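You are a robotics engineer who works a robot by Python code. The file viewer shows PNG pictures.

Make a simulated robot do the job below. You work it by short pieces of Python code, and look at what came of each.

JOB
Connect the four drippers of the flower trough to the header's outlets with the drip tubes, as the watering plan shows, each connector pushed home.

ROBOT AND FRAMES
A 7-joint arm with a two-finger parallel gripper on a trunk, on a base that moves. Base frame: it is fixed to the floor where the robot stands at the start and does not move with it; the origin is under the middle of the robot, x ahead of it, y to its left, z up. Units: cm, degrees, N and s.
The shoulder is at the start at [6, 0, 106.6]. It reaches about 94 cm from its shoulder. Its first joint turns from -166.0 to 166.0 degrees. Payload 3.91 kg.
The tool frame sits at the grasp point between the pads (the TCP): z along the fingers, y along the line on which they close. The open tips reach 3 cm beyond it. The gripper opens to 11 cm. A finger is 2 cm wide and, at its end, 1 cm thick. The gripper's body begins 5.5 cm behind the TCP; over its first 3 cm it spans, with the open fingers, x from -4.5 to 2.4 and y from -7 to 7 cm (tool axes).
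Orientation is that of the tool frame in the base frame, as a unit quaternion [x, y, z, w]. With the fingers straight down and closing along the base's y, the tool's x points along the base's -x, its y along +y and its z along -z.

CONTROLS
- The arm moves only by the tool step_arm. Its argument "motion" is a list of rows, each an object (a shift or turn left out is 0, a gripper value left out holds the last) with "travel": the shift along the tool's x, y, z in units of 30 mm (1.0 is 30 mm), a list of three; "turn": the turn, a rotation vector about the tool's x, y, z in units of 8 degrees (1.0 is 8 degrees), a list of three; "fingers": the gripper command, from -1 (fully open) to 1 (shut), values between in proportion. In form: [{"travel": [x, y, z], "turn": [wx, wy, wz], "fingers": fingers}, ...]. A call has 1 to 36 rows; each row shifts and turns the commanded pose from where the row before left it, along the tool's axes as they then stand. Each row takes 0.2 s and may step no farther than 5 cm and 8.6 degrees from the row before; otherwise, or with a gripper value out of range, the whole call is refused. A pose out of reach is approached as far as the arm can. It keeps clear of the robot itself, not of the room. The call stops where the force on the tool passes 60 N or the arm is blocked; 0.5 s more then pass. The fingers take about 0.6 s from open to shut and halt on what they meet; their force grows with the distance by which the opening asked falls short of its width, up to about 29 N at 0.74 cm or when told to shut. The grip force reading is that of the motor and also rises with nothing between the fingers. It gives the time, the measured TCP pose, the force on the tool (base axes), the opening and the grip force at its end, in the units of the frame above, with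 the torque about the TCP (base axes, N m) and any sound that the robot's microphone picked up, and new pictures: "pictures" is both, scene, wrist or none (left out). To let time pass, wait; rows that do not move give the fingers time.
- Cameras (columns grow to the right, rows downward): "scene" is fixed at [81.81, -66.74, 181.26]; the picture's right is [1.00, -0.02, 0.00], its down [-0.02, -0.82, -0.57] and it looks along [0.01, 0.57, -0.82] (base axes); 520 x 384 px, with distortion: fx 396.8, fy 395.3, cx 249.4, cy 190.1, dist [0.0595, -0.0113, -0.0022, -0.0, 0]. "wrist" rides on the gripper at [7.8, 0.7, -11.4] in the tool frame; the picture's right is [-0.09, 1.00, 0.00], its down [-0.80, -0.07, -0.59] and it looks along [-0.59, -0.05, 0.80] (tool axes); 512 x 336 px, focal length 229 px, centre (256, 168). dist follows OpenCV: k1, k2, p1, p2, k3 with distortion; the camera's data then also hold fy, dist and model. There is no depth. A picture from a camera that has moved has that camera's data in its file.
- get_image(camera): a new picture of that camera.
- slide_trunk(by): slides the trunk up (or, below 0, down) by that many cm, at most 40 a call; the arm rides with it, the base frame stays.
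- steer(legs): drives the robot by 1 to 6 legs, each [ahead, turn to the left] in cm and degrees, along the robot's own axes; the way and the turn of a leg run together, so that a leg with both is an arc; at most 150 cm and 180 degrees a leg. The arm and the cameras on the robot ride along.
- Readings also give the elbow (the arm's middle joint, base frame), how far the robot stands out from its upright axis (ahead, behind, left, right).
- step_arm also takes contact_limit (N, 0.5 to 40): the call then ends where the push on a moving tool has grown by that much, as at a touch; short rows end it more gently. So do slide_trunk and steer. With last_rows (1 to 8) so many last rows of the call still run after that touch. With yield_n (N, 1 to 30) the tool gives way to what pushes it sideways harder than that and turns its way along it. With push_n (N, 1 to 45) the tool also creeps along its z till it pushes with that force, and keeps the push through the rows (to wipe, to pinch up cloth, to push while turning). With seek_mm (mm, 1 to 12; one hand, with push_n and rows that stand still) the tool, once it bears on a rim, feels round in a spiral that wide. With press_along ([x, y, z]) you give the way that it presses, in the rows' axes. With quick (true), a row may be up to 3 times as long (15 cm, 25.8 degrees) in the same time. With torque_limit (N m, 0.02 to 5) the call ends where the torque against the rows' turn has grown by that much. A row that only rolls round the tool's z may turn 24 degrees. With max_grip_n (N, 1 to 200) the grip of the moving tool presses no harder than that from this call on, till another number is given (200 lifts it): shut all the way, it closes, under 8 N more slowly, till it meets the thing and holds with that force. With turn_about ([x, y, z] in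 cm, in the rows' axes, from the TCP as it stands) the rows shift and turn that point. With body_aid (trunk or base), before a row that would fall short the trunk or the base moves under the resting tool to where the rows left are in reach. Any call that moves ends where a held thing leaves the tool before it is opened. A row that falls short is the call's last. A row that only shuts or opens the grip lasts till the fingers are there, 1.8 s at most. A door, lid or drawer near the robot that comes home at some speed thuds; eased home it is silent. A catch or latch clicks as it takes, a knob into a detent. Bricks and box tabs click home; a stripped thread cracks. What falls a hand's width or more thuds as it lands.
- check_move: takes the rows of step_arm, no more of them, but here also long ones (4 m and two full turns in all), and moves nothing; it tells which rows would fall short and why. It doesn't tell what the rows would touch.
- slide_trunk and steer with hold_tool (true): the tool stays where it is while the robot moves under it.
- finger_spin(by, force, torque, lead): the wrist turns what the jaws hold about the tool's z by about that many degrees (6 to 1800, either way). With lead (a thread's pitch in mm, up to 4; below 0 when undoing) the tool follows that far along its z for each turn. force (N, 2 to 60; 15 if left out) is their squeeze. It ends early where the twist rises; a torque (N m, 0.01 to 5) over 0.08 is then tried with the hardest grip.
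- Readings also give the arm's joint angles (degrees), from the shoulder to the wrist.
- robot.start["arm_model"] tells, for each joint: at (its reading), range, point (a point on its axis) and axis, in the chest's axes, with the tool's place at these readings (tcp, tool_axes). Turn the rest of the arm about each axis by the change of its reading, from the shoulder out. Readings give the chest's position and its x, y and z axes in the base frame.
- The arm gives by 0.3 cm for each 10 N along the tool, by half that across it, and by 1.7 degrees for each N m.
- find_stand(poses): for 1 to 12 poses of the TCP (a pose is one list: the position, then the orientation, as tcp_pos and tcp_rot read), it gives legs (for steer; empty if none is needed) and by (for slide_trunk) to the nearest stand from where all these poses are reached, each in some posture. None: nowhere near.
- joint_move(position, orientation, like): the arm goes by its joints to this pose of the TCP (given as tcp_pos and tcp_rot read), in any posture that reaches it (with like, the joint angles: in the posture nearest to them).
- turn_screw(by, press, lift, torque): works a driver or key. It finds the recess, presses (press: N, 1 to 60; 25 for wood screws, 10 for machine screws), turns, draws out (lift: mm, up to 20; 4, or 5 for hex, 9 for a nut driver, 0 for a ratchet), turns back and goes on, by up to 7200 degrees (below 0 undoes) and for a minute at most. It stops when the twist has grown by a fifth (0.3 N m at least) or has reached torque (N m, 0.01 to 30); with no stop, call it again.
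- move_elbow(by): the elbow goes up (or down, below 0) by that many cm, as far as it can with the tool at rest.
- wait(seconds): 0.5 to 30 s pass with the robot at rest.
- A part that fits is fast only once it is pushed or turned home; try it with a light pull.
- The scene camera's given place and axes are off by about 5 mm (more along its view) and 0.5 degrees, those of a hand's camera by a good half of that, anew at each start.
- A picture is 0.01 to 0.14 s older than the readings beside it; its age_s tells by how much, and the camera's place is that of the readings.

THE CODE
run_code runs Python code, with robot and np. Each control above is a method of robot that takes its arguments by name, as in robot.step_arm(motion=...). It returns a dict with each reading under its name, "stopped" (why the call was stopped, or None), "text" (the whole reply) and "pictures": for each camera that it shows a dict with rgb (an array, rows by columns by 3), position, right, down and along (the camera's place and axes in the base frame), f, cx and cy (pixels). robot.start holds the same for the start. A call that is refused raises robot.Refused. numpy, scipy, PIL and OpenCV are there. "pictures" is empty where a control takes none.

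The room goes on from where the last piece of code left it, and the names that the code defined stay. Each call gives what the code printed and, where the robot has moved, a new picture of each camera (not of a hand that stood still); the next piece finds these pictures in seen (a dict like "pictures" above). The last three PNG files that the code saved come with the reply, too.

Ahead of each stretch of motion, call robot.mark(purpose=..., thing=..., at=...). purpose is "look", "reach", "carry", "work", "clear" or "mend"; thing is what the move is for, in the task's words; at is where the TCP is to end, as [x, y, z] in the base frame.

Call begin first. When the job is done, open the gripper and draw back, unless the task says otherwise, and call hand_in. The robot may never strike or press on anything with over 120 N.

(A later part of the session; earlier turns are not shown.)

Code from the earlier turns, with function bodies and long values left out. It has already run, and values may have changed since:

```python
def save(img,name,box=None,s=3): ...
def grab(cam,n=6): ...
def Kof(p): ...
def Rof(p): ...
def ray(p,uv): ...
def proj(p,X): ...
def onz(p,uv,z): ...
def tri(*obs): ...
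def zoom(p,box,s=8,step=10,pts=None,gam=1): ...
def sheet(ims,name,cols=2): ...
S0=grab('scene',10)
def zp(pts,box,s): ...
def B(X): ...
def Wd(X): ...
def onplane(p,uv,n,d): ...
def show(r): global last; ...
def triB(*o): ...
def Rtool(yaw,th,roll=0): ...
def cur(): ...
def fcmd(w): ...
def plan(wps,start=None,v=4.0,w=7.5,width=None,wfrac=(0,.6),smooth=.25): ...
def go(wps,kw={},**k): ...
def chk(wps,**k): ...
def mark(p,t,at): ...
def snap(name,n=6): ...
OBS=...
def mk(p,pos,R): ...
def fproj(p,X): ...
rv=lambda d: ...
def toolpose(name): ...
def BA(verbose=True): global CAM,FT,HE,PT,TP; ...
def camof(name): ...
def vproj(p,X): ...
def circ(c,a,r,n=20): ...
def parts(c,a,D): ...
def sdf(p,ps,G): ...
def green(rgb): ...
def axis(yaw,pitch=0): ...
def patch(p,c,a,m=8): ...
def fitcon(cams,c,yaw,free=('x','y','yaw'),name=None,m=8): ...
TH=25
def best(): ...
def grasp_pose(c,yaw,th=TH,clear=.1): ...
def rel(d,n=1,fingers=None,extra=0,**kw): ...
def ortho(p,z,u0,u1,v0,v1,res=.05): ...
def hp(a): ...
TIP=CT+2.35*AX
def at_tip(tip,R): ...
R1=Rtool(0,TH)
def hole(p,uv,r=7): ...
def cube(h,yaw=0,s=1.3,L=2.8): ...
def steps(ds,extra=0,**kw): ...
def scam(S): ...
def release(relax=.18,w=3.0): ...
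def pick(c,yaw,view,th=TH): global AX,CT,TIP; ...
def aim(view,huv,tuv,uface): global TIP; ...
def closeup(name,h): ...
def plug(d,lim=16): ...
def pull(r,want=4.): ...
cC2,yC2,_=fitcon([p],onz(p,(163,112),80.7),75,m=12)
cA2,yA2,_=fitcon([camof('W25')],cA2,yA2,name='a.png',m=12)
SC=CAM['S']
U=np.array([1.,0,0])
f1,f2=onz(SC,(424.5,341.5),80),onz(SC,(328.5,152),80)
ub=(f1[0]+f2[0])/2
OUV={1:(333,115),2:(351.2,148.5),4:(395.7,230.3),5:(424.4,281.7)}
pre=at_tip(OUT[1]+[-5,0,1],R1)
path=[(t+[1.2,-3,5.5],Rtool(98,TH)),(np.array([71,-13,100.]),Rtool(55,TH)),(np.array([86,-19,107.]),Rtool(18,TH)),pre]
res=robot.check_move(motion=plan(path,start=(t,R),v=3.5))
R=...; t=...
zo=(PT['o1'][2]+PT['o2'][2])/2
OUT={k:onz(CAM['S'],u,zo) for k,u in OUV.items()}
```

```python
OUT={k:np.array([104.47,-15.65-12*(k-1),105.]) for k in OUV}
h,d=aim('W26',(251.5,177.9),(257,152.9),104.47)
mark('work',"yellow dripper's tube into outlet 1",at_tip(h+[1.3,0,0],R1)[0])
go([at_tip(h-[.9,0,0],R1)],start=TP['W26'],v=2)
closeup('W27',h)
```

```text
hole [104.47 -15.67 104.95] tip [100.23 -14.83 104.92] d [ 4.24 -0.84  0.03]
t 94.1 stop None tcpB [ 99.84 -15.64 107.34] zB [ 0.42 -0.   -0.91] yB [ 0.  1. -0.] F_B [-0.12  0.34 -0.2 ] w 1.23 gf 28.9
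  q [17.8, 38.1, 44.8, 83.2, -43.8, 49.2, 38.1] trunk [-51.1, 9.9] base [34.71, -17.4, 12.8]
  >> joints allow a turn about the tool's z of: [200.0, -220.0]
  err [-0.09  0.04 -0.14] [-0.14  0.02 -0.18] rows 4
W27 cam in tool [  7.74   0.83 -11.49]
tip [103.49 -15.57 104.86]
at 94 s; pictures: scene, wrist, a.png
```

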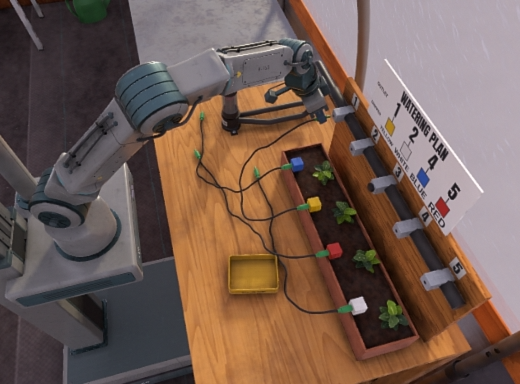

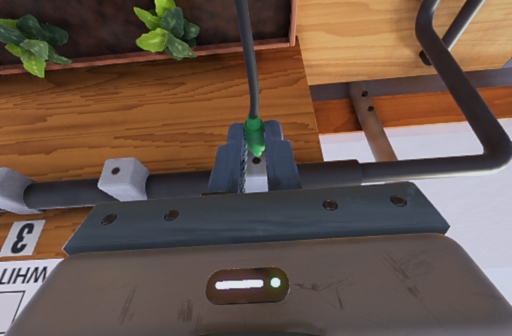

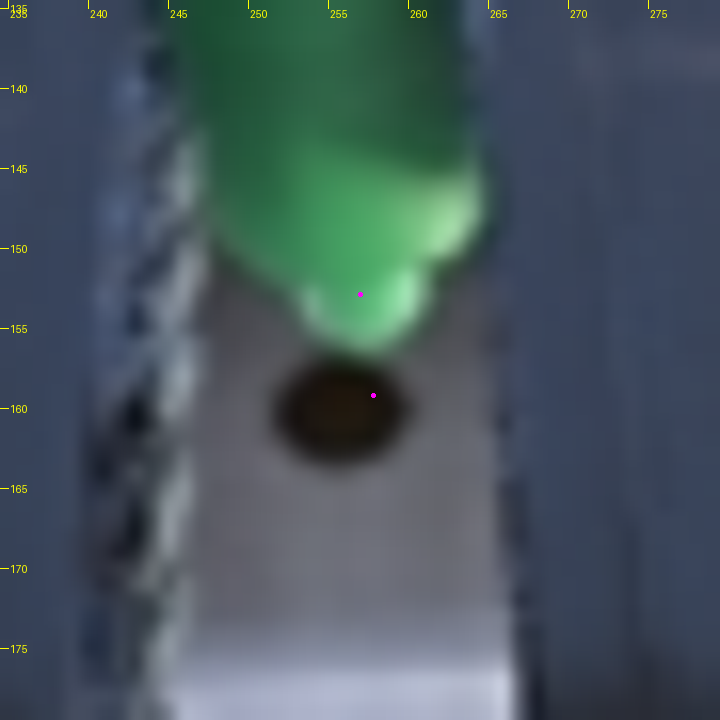

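```python
h,d=aim('W27',(255.7,160.1),(257.1,153.0),104.47)
r=plug(d)
if 'snap' in r['text'] and not r['stopped'] and B(r['wrist_force'])[0]<-6: r=pull(r)
snap('W28'); zoom(W28,(225,105,290,185),8,5).save('a.png')
S=grab('scene',4); zoom(S,(170,80,380,330),5,10).save('b.png')
```

```text
hole [104.47 -15.76 104.93] tip [103.49 -15.57 104.87] d [ 0.98 -0.19  0.06]
t 95.9 stop None tcpB [102.11 -15.68 107.59] zB [ 0.41 -0.   -0.91] yB [ 0.  1. -0.] F_B [-9.29  0.28  0.1 ] w 1.23 gf 29.0
  q [15.9, 41.6, 44.1, 76.7, -43.6, 52.3, 35.4] trunk [-51.1, 9.9] base [34.7, -17.4, 12.8]
  >> joints allow a turn about the tool's z of: [200.0, -220.0]
  >> heard: snap
  tip [105.7  -15.68 104.98]
t 96.8 stop None tcpB [101.99 -15.83 107.41] zB [ 0.43  0.   -0.9 ] yB [-0.  1.  0.] F_B [4.87 3.15 0.3 ] w 1.23 gf 29.5
  q [16.6, 40.7, 44.1, 78.5, -43.8, 50.2, 35.9] trunk [-51.1, 9.9] base [34.74, -17.39, 12.8]
  >> mean force: [4.73, 4.29, 0.0]
  >> joints allow a turn about the tool's z of: [200.0, -220.0]
  tip [105.63 -15.73 104.96]
W28 cam in tool [  7.8    0.84 -11.52]
at 97 s; pictures: scene, wrist, a.png, b.png
```

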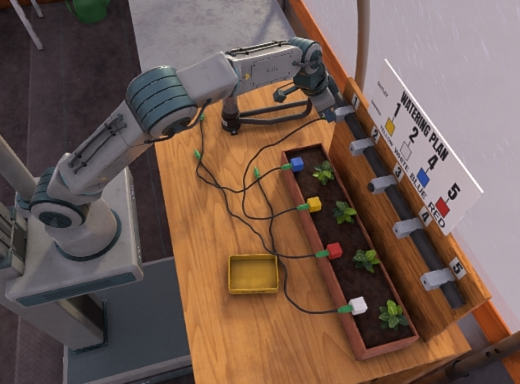

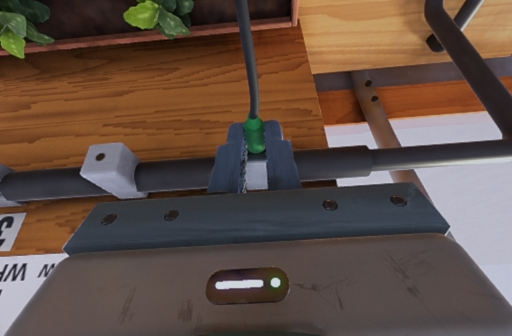

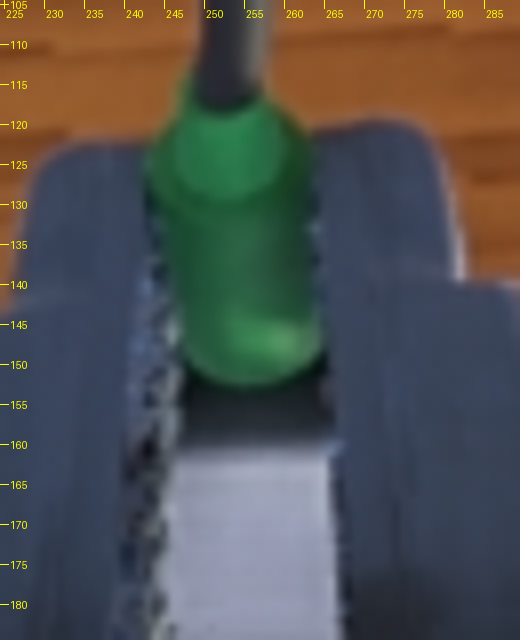

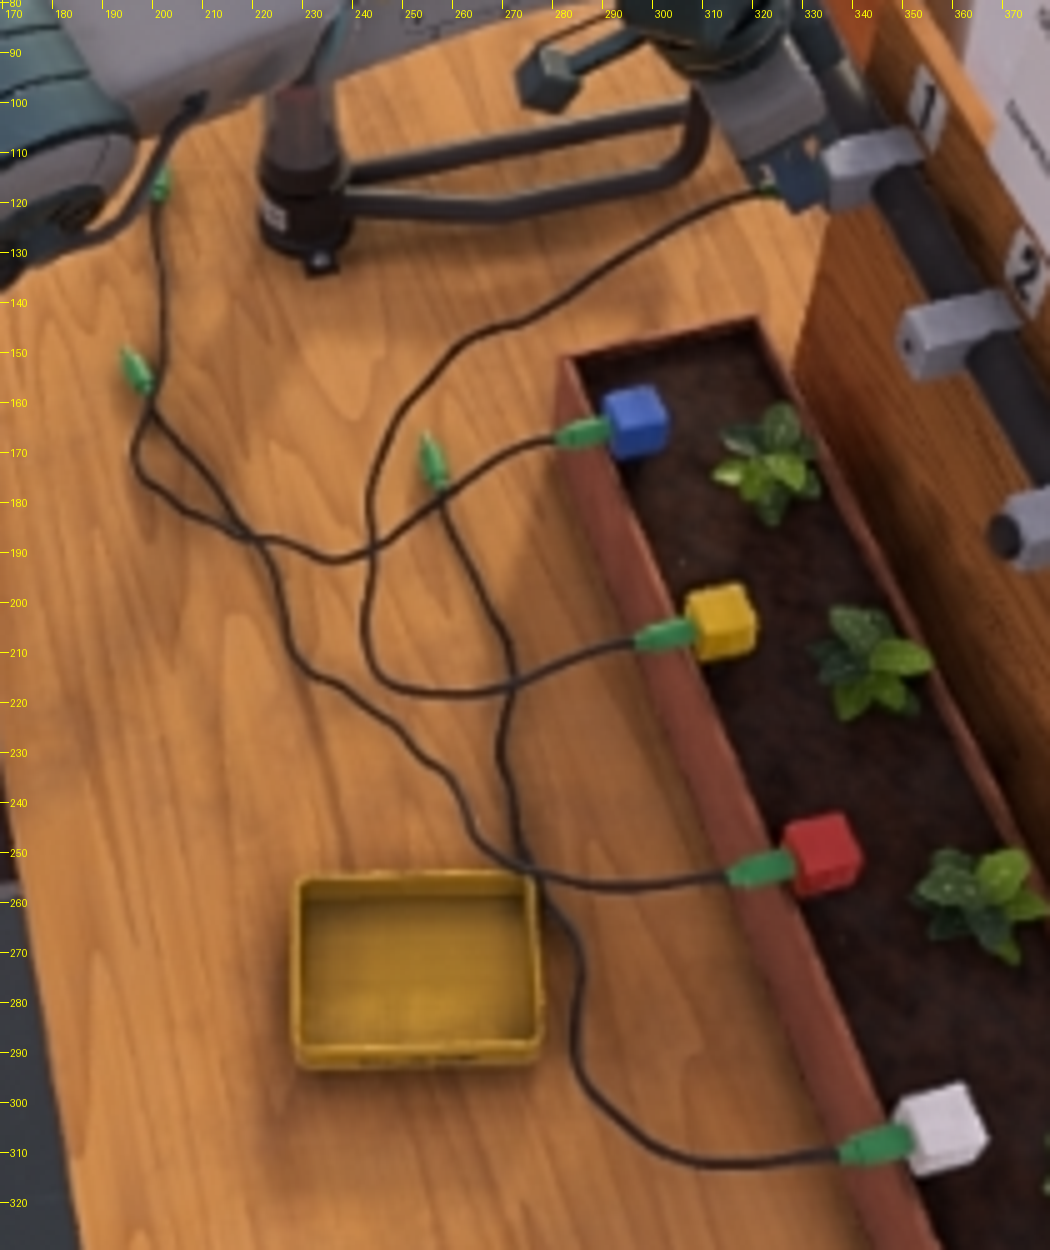

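```python
Z=np.array([0,0,1.])
fil=np.concatenate([circ(np.array([82.2,11.5,z]),Z,3.0,24) for z in (80,86,93)])
g,Rg=grasp_pose(cC2,yC2)
hand=np.array([[x,y,z] for x in (-2.4,2.4) for y in (-6,6) for z in (-5.5,-10.5)])@Rg.T+g
print(hand, np.linalg.norm(hand[:,:2]-[82.2,11.5],axis=1))
sheet([zoom(W24,(0,20,180,260),3.5,20,vproj(camof('W24'),fil)),zoom(S0,(190,70,260,145),10,10,vproj(CAM['S'],fil))],'a.png')
t,R=best()
path=[(t+[-1.5,0,4],R1),(t+[-10,5,4],Rtool(15,TH)),(g+[-1,-3,17],Rg),(g+[0,0,4],Rg)]
pre=at_tip(OUT[4]+[-4,0,0],R1)
chk(path+[(g,Rg),(g+[-1,-3,8],Rg),(np.array([71,-10,101.]),Rtool(45,TH)),(np.array([78,-38,107.]),Rtool(-5,TH)),pre,at_tip(OUT[4]+[1.8,0,0],R1)])
```

```text
[[78.04 15.56 89.24]
 [77.49 13.52 93.77]
 [66.46 18.7  89.24]
 [65.9  16.66 93.77]
 [76.9  11.36 87.21]
 [76.35  9.32 91.74]
 [65.32 14.5  87.21]
 [64.76 12.47 91.74]] [ 5.81  5.13 17.31 17.09  5.3   6.25 17.15 17.46]
20 every row is in reach
at 97 s; pictures: scene, wrist, a.png
```

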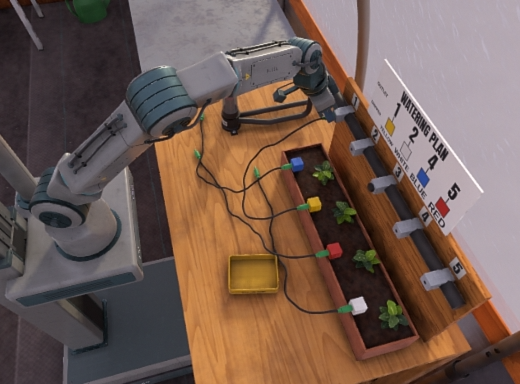

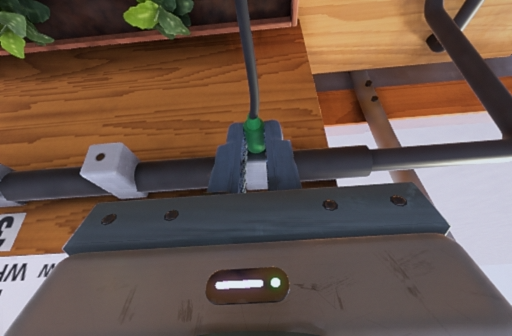

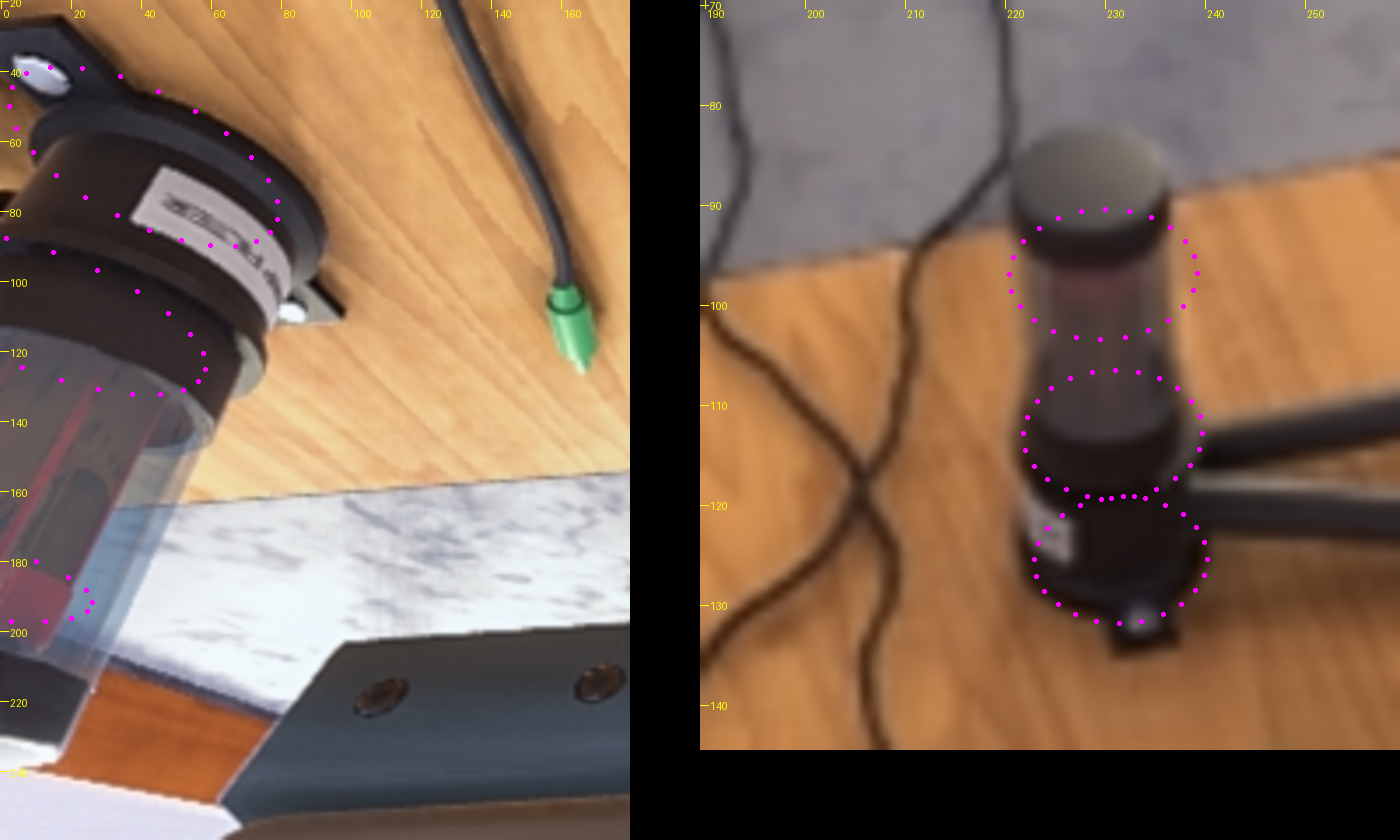

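```python
mark('clear','drip tube connector in outlet 1',path[0][0])
release(.24,2.6)
mark('reach',"loose connector of the blue dripper's tube",g)
path=[(t+[-1.5,0,4],R1),(t+[-12,5,4],Rtool(15,TH)),(g+[-2,-4,18],Rg),(g+[-.3,0,4],Rg)]
go(path,start=best())
snap('W29')
cC2,yC2,_=fitcon([camof('W29')],cC2,yC2,name='a.png',m=12)
S=grab('scene',4); zoom(S,(150,50,300,200),6,10).save('b.png')
```

```text
t 97.5 stop None tcpB [101.91 -15.8  107.56] zB [ 0.42 -0.   -0.91] yB [-0.    1.   -0.01] F_B [-0.48 -1.12 -0.8 ] w 2.64 gf 0.0
  q [16.2, 41.0, 44.1, 77.7, -43.6, 51.3, 35.5] trunk [-51.1, 9.9] base [34.7, -17.4, 12.8]
  >> joints allow a turn about the tool's z of: [200.0, -220.0]
t 101.6 stop None tcpB [72.18 17.47 87.01] zB [ 0.12  0.41 -0.9 ] yB [-0.97  0.26 -0.  ] F_B [ 0.29  0.34 -0.4 ] w 2.64 gf 0.1
  q [-13.1, 48.7, 43.3, 109.5, -64.1, 18.2, 23.0] trunk [-51.1, 9.9] base [34.71, -17.4, 12.8]
  >> joints allow a turn about the tool's z of: [260.0, -200.0]
  err [ 0.2   0.2  -0.23] [ 0.35 -0.32  0.01] rows 18
W29 cam in tool [  7.71   0.76 -11.34]
{'x': 72.81, 'y': 18.53, 'yaw': 74.91} cost 12.1
at 102 s; pictures: scene, wrist, a.png, b.png
```

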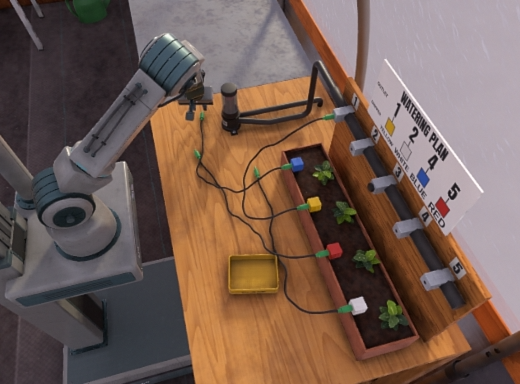

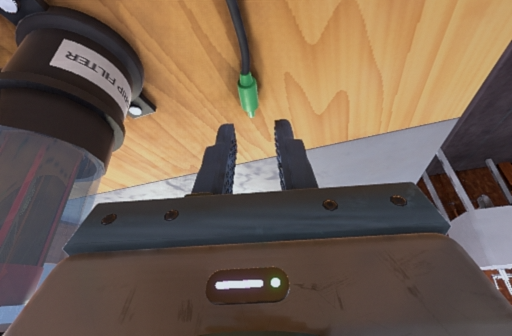

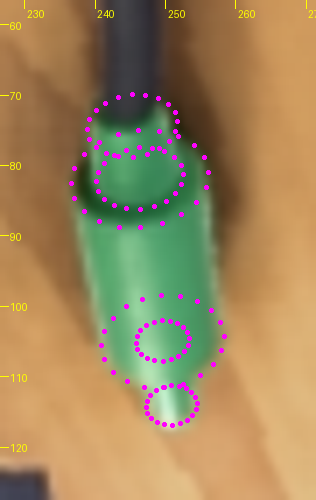

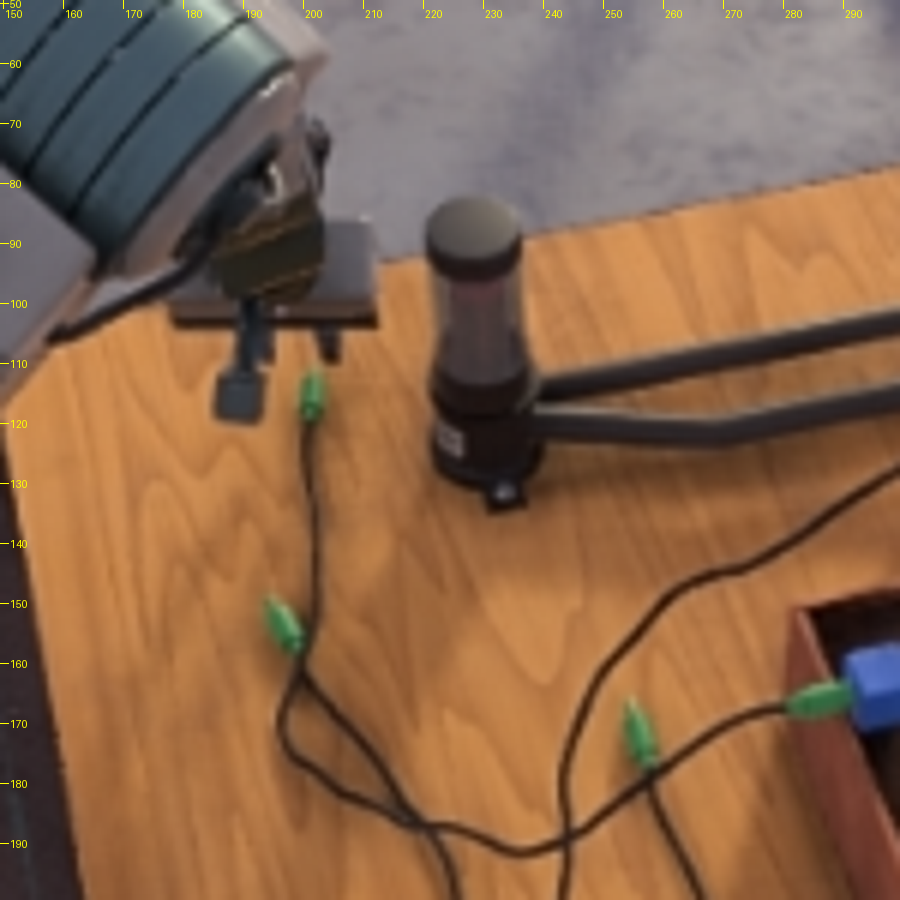

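```python
pick(cC2,yC2,'W29')
pre=at_tip(OUT[4]+[-4,0,0],R1); t,R=toolpose('WG')
path=[(t+[-1.2,-2,7],R),(np.array([70,5,101.]),Rtool(58,TH)),(np.array([76,-18,111.]),Rtool(22,TH)),(np.array([85,-43,110.]),Rtool(-2,TH)),pre]
res=robot.check_move(motion=plan(path,start=(t,R),v=3.5)); print(res['text'])
if 'every row is in reach' in res['text'] and 1.1<last['gripper_width']<1.4:
    mark('carry',"blue dripper's tube to outlet 4",pre[0])
    go(path,start=(t,R),v=3.5)
    snap('W30'); t,R=toolpose('W30')
    zoom(W30,(225,105,290,195),9,pts=vproj(camof('W30'),[OUT[4],t+R@TIP])).save('b.png')
    S=grab('scene',4); zoom(S,(170,90,420,330),5,10).save('c.png')
```

```text
t 102.7 stop None tcpB [72.45 16.88 83.97] zB [ 0.11  0.41 -0.91] yB [-0.97  0.26  0.  ] F_B [-0.02 -0.1   0.4 ] w 2.64 gf 0.0
  q [-15.4, 50.8, 38.8, 109.2, -66.7, 14.9, 25.0] trunk [-51.1, 9.9] base [34.71, -17.4, 12.8]
  >> joints allow a turn about the tool's z of: [270.0, -200.0]
  err [-0.01 -0.35  0.15] [-0.12  0.21  0.01] rows 3
t 103.6 stop None tcpB [72.48 17.12 83.15] zB [ 0.11  0.41 -0.91] yB [-0.97  0.26  0.  ] F_B [0.7  0.35 0.2 ] w 2.64 gf 0.0
  q [-16.8, 51.4, 37.1, 108.7, -67.6, 13.8, 26.1] trunk [-51.1, 9.9] base [34.71, -17.4, 12.8]
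  >> joints allow a turn about the tool's z of: [270.0, -200.0]
t 104.1 stop None tcpB [72.47 17.05 83.21] zB [ 0.11  0.41 -0.91] yB [-0.97  0.26  0.  ] F_B [-0.46 -0.2   0.1 ] w 1.22 gf 29.1
  q [-16.7, 51.4, 37.3, 108.7, -67.5, 14.0, 25.9] trunk [-51.1, 9.9] base [34.71, -17.4, 12.8]
  >> mean force: [0.09, -0.54, 0.02]
  >> joints allow a turn about the tool's z of: [270.0, -200.0]
WG cam in tool [  7.72   0.8  -11.38]
off [-0.02 -0.12  0.1 ]
{'x': 72.8, 'y': 18.45} cost 34.2
CT from before [-0.28  0.    2.9 ] now [-0.21 -0.    2.87]
every row is in reach
t 110.2 stop None tcpB [ 96.61 -51.83 107.55] zB [ 0.43  0.   -0.9 ] yB [0. 1. 0.] F_B [-0.27  0.17 -0.7 ] w 1.22 gf 28.8
  q [61.2, 50.0, 64.6, 77.3, -45.4, 54.3, 2.1] trunk [-51.1, 9.9] base [34.71, -17.4, 12.8]
  >> joints allow a turn about the tool's z of: [220.0, -180.0]
  err [-0.07 -0.18  0.04] [ 0.16 -0.26 -0.09] rows 28
W30 cam in tool [  7.86   0.75 -11.38]
at 110 s; pictures: scene, wrist, a.png, b.png, c.png
```

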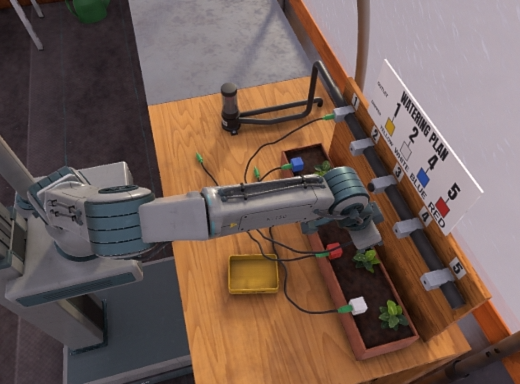

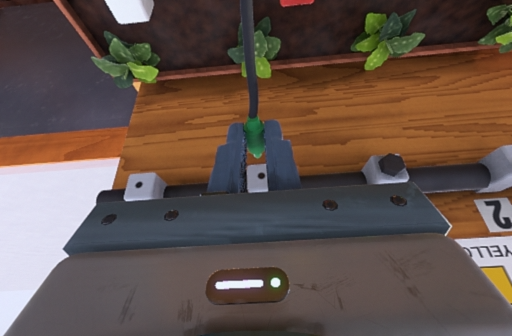

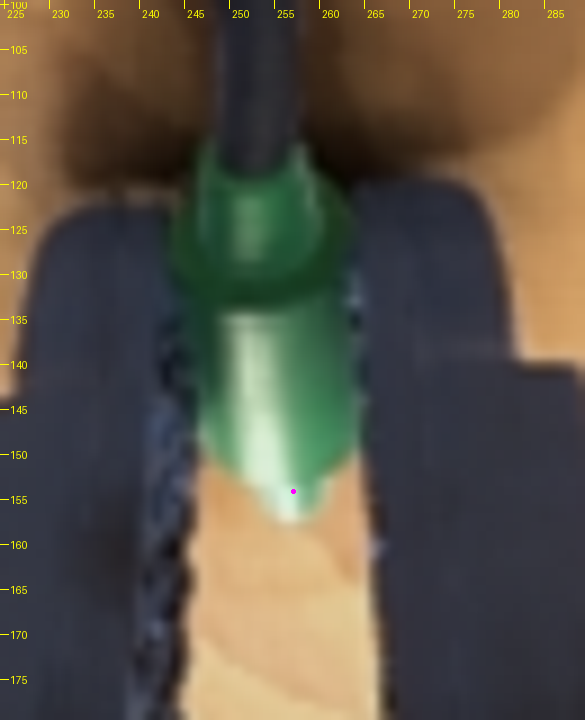

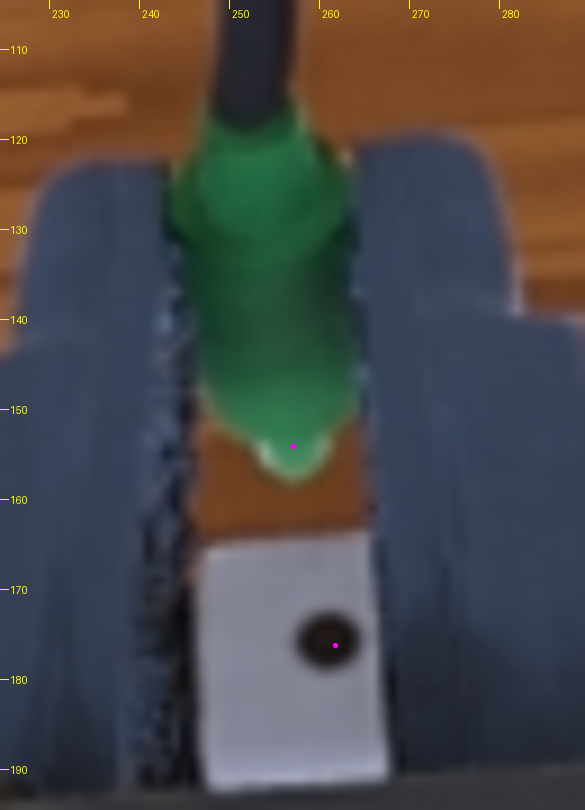

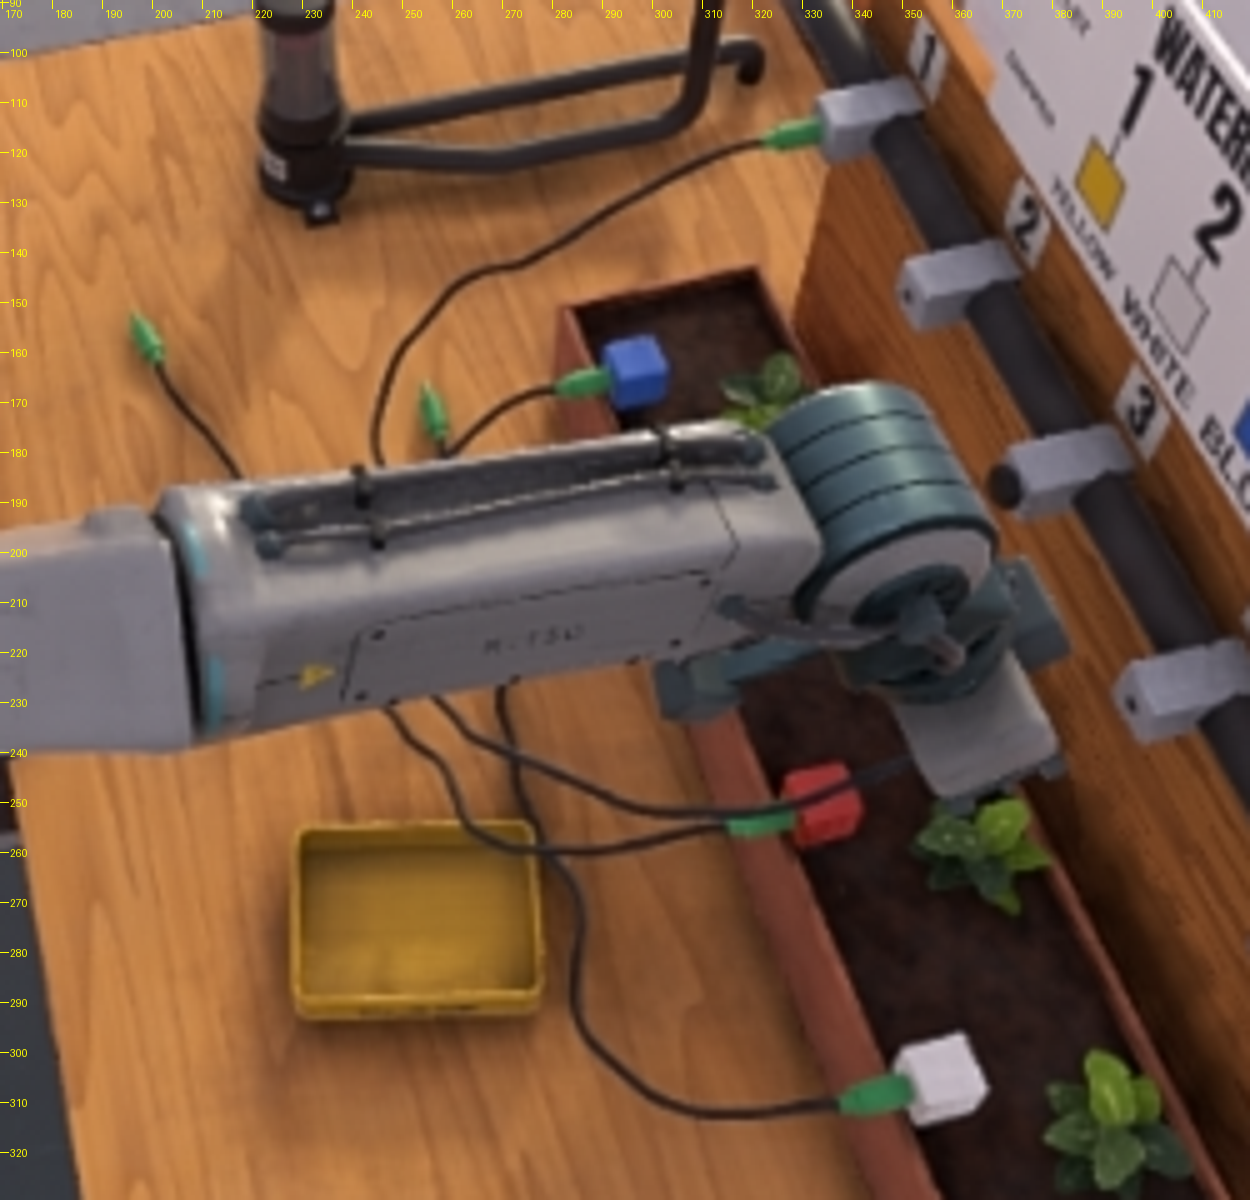

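```python
h,d=aim('W30',(261,175.7),(257.1,154.2),104.47)
mark('work',"blue dripper's tube into outlet 4",at_tip(h+[1.3,0,0],R1)[0])
r=rel(d-[.9,0,0],n=3)
closeup('W31',h)
```

```text
hole [104.47 -51.72 104.94] tip [100.39 -51.8  105.04] d [ 4.08  0.08 -0.1 ]
t 111.4 stop None tcpB [ 99.73 -51.66 107.55] zB [ 0.43  0.   -0.9 ] yB [0. 1. 0.] F_B [-0.1   0.44  0.  ] w 1.22 gf 29.1
  q [55.4, 52.9, 62.4, 69.4, -45.8, 57.0, 0.9] trunk [-51.1, 9.9] base [34.71, -17.4, 12.8]
  >> joints allow a turn about the tool's z of: [220.0, -180.0]
W31 cam in tool [  7.89   0.76 -11.41]
tip [103.5  -51.63 105.06]
at 111 s; pictures: scene, wrist, a.png
```

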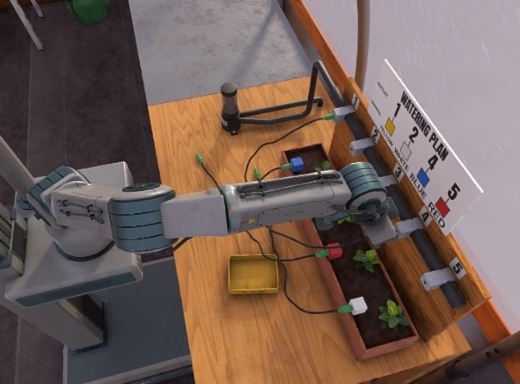

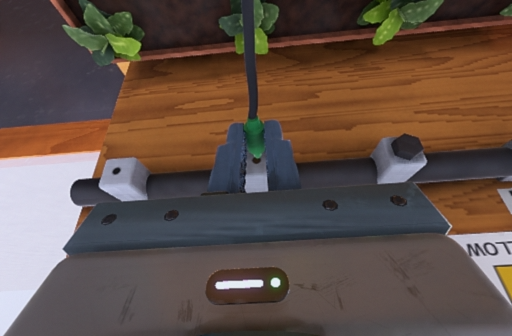

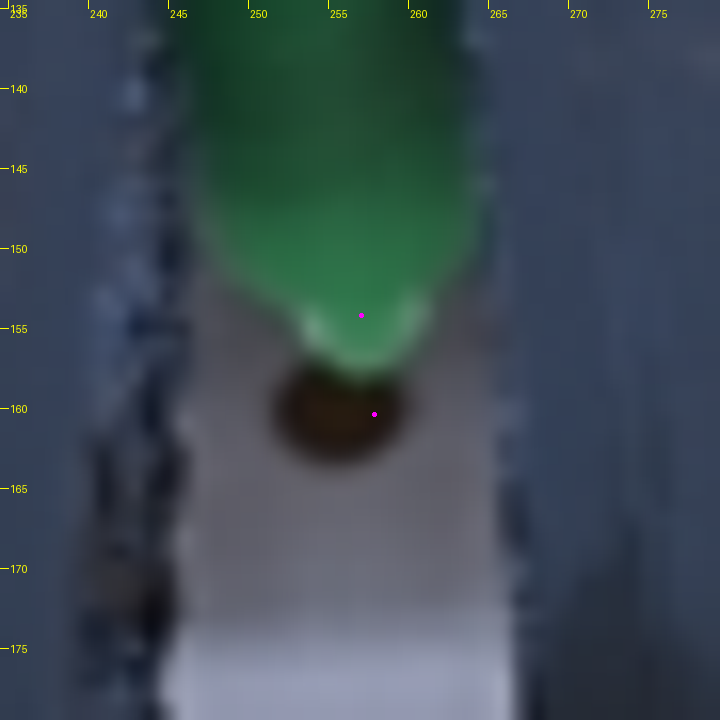

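```python
h,d=aim('W31',(255.6,160.0),(257.1,154.2),104.47)
d[1]*=.8
r=plug(d)
if 'snap' in r['text'] and not r['stopped'] and B(r['wrist_force'])[0]<-6: r=pull(r)
snap('W32'); zoom(W32,(225,105,290,185),8,5).save('a.png')
S=grab('scene',4); 
cB2,yB2,_=fitcon([scam(S)],onz(CAM['S'],(199,157.5),80.7),100,name='b.png')
```

```text
hole [104.47 -51.83 105.01] tip [103.5  -51.63 105.06] d [ 0.97 -0.19 -0.05]
t 116.0 stop None tcpB [101.89 -51.74 107.46] zB [ 0.42  0.   -0.91] yB [-0.  1.  0.] F_B [-13.67   4.32  -1.8 ] w 1.22 gf 28.9
  q [50.5, 55.9, 60.9, 61.3, -45.8, 60.8, -1.1] trunk [-51.1, 9.9] base [34.7, -17.4, 12.8]
  >> joints allow a turn about the tool's z of: [210.0, -180.0]
  >> heard: snap
  tip [105.64 -51.72 104.91]
t 116.9 stop None tcpB [101.88 -51.79 107.41] zB [ 0.44 -0.   -0.9 ] yB [0. 1. 0.] F_B [ 8.15 -2.48 -0.1 ] w 1.22 gf 29.5
  q [52.1, 54.8, 61.0, 64.3, -45.9, 58.1, -0.2] trunk [-51.1, 9.9] base [34.75, -17.39, 12.9]
  >> mean force: [8.39, -0.28, -0.02]
  >> joints allow a turn about the tool's z of: [210.0, -180.0]
  tip [105.61 -51.75 104.99]
W32 cam in tool [  7.94   0.79 -11.53]
{'x': 68.47, 'y': -0.31, 'yaw': 100.14} cost 0.9
at 117 s; pictures: scene, wrist, a.png, b.png
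```

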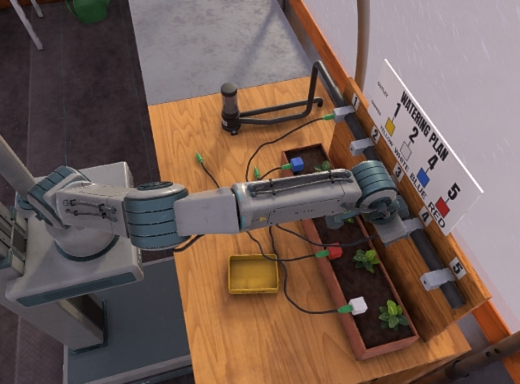

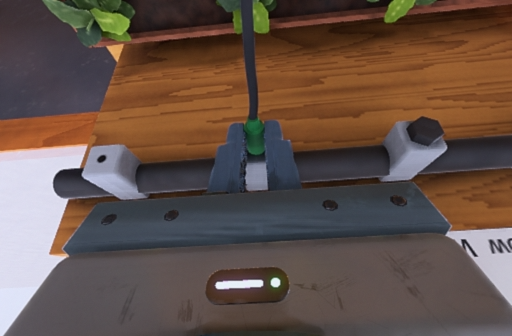

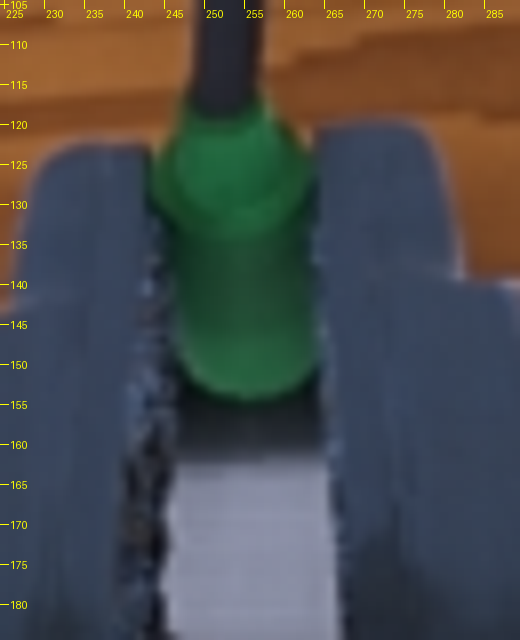

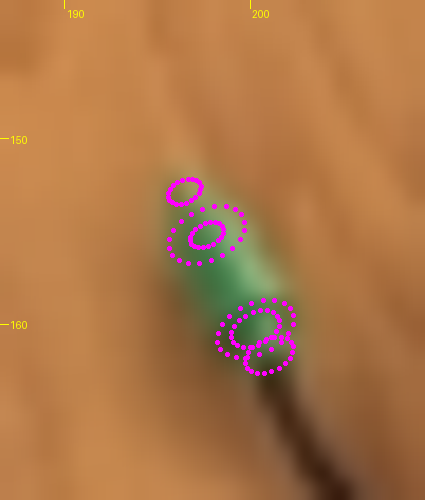

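```python
cB2=np.array([68.25,-.1,80.7]); yB2=103
g,Rg=grasp_pose(cB2,yB2); t,R=best()
path=[(t+[-1.5,0,4],R1),(t+[-10,8,5],Rtool(15,TH)),(g+[3,-8,17],Rtool(92,TH)),(g+[0,0,4.5],Rg)]
res=robot.check_move(motion=plan(path,v=4.4)); print(res['text'])
if 'every row is in reach' in res['text']:
    mark('clear','drip tube connector in outlet 4',path[0][0])
    release(.36,2.6)
    mark('reach',"loose connector of the red dripper's tube",g)
    go(path,start=best(),v=4.4)
    snap('W33')
    cB2,yB2,_=fitcon([camof('W33')],cB2,yB2,name='a.png',m=14)
    S=grab('scene',4); zoom(S,(170,90,420,330),5,10).save('c.png')
```

```text
every row is in reach
t 117.8 stop None tcpB [101.85 -51.74 107.54] zB [ 0.43  0.   -0.9 ] yB [0. 1. 0.] F_B [0.41 0.   0.7 ] w 2.63 gf 0.1
  q [51.6, 55.0, 60.9, 63.3, -45.7, 58.9, -0.5] trunk [-51.1, 9.9] base [34.7, -17.4, 12.8]
  >> joints allow a turn about the tool's z of: [210.0, -180.0]
t 122.1 stop None tcpB [68.34 -1.53 87.67] zB [-0.1   0.41 -0.91] yB [-0.97 -0.22  0.01] F_B [-0.2   1.28  0.7 ] w 2.63 gf 0.0
  q [29.8, 57.4, 68.4, 129.7, -61.5, 31.1, -24.8] trunk [-51.1, 9.9] base [34.71, -17.4, 12.8]
  >> joints allow a turn about the tool's z of: [310.0, -160.0]
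  err [-0.21 -0.11 -0.07] [-0.33  0.33 -0.1 ] rows 19
W33 cam in tool [  7.95   0.8  -11.37]
{'x': 68.15, 'y': -0.07, 'yaw': 100.63} cost 11.0
at 122 s; pictures: scene, wrist, a.png, c.png
```

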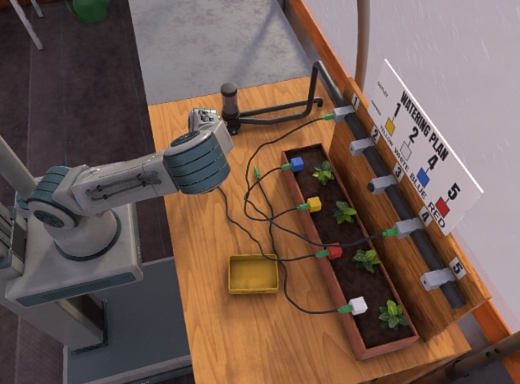

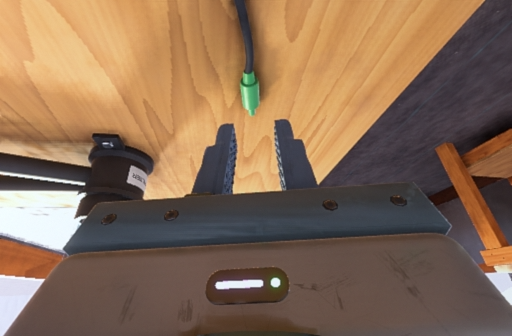

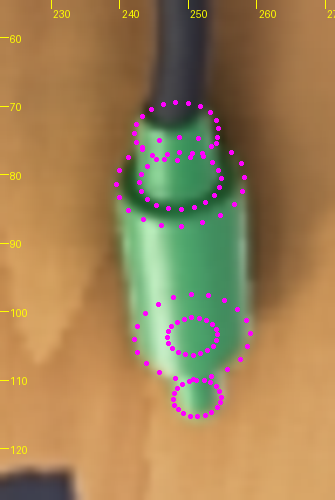

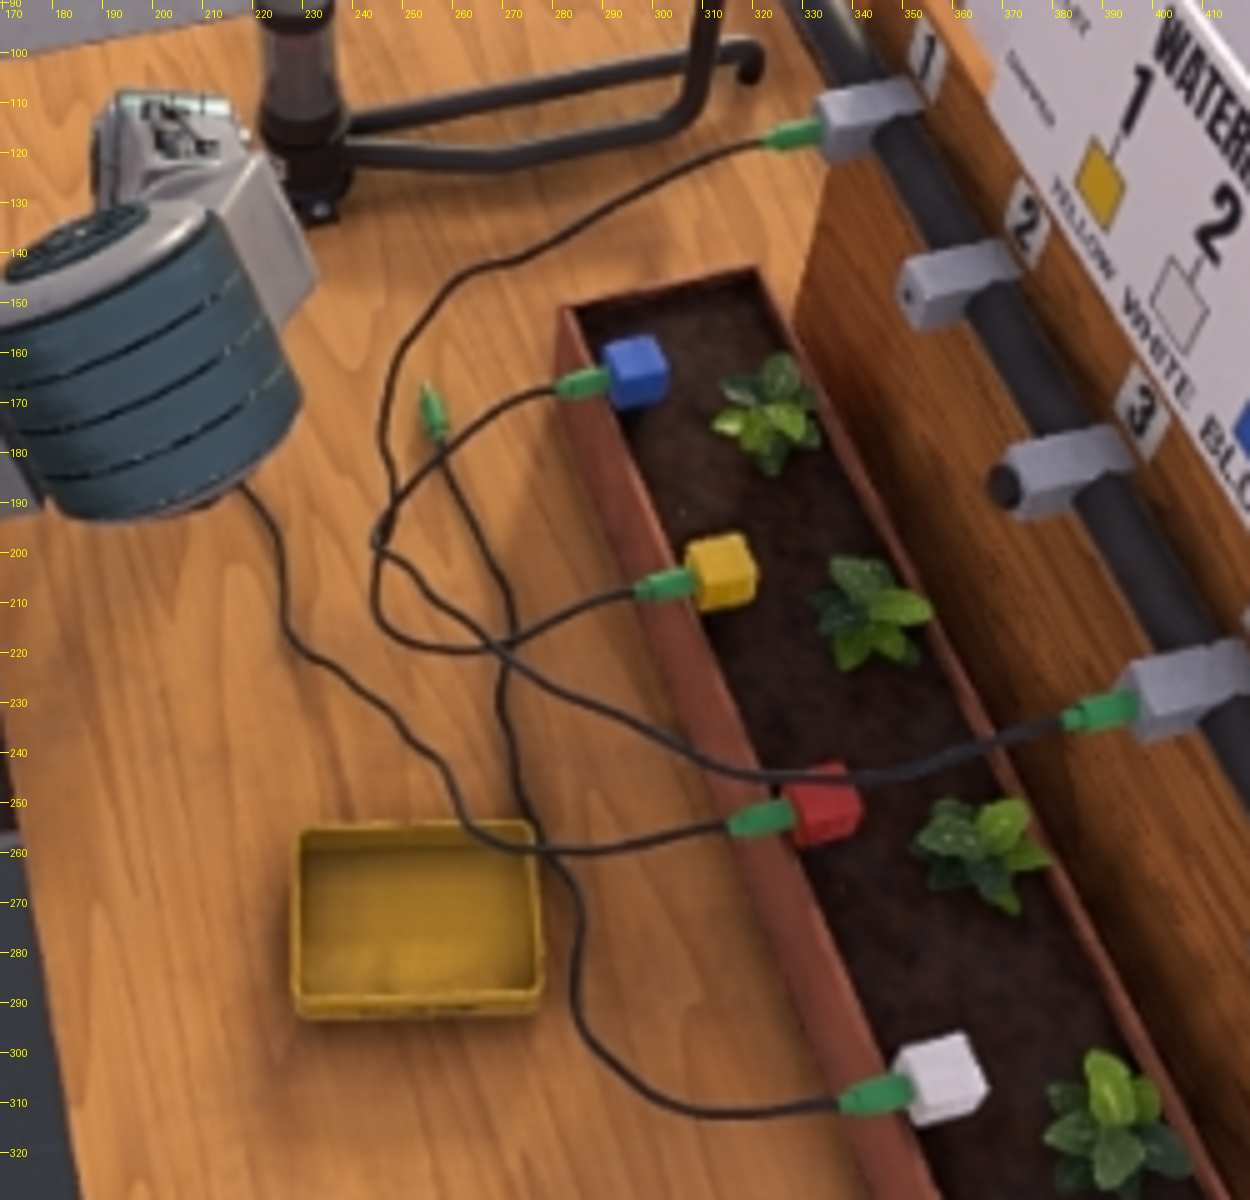

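```python
S33=S
pick(cB2,yB2,'W33')
OUT[5]=np.array([104.45,-63.72,104.97]); OUT[2]=np.array([104.45,-27.7,104.97])
pre=at_tip(OUT[5]+[-4,0,0],R1); t,R=toolpose('WG')
path1=[(t+[0,-2,7],Rtool(95,TH)),(np.array([71,-15,103.]),Rtool(35,TH))]
path2=[(np.array([77,-38,112.]),Rtool(8,TH)),(np.array([86,-57,111.]),Rtool(-2,TH)),pre]
res=robot.check_move(motion=plan(path1+path2+[at_tip(OUT[5]+[1.9,0,0],R1)],start=(t,R),v=5,w=10)); print(res['text'])
if 'every row is in reach' in res['text'] and 1.1<last['gripper_width']<1.4:
    mark('carry',"red dripper's tube to outlet 5",pre[0])
    go(path1,start=(t,R),v=3.5)
    snap('W34'); S34=grab('scene',4)
    zoom(W34,(0,0,512,210),3,20).save('b.png')
```

```text
t 123.3 stop None tcpB [68.59 -1.46 83.81] zB [-0.08  0.42 -0.91] yB [-0.98 -0.19 -0.  ] F_B [-0.24  0.26 -0.4 ] w 2.63 gf 0.0
  q [25.2, 58.3, 60.4, 129.5, -69.4, 24.5, -18.2] trunk [-51.1, 9.9] base [34.71, -17.39, 12.8]
  >> joints allow a turn about the tool's z of: [320.0, -160.0]
  err [ 0.19 -0.06 -0.01] [ 0.09 -0.1   0.4 ] rows 4
t 124.0 stop None tcpB [68.57 -1.43 83.17] zB [-0.08  0.42 -0.91] yB [-0.98 -0.19 -0.  ] F_B [-0.04 -0.61  0.3 ] w 2.63 gf 0.0
  q [24.3, 58.5, 59.1, 129.4, -70.6, 23.4, -17.3] trunk [-51.1, 9.9] base [34.71, -17.39, 12.8]
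  >> joints allow a turn about the tool's z of: [320.0, -160.0]
t 124.6 stop None tcpB [68.59 -1.43 83.17] zB [-0.08  0.42 -0.91] yB [-0.98 -0.19 -0.  ] F_B [ 0.48  0.3  -0.4 ] w 1.24 gf 28.9
  q [24.3, 58.5, 59.1, 129.4, -70.6, 23.5, -17.3] trunk [-51.1, 9.9] base [34.71, -17.39, 12.8]
  >> mean force: [-0.23, 0.05, -0.26]
  >> joints allow a turn about the tool's z of: [320.0, -160.0]
WG cam in tool [  7.55   0.76 -11.28]
off [0.14 0.09 0.05]
{'x': 68.31, 'y': -0.06} cost 24.9
CT from before [-0.12  0.15  2.78] now [-0.11 -0.01  2.77]
every row is in reach
t 127.5 stop None tcpB [ 70.88 -15.3  103.04] zB [ 0.35  0.25 -0.9 ] yB [-0.57  0.82  0.  ] F_B [-0.36 -0.63 -0.3 ] w 1.24 gf 29.5
  q [80.1, 22.7, 102.3, 139.9, -37.8, 24.5, 14.7] trunk [-51.1, 9.9] base [34.71, -17.39, 12.8]
  >> joints allow a turn about the tool's z of: [210.0, -220.0]
  err [-0.12 -0.3   0.04] [ 0.29 -0.14 -0.11] rows 12
W34 cam in tool [  7.74   0.85 -11.44]
at 128 s; pictures: scene, wrist, a.png, b.png
```

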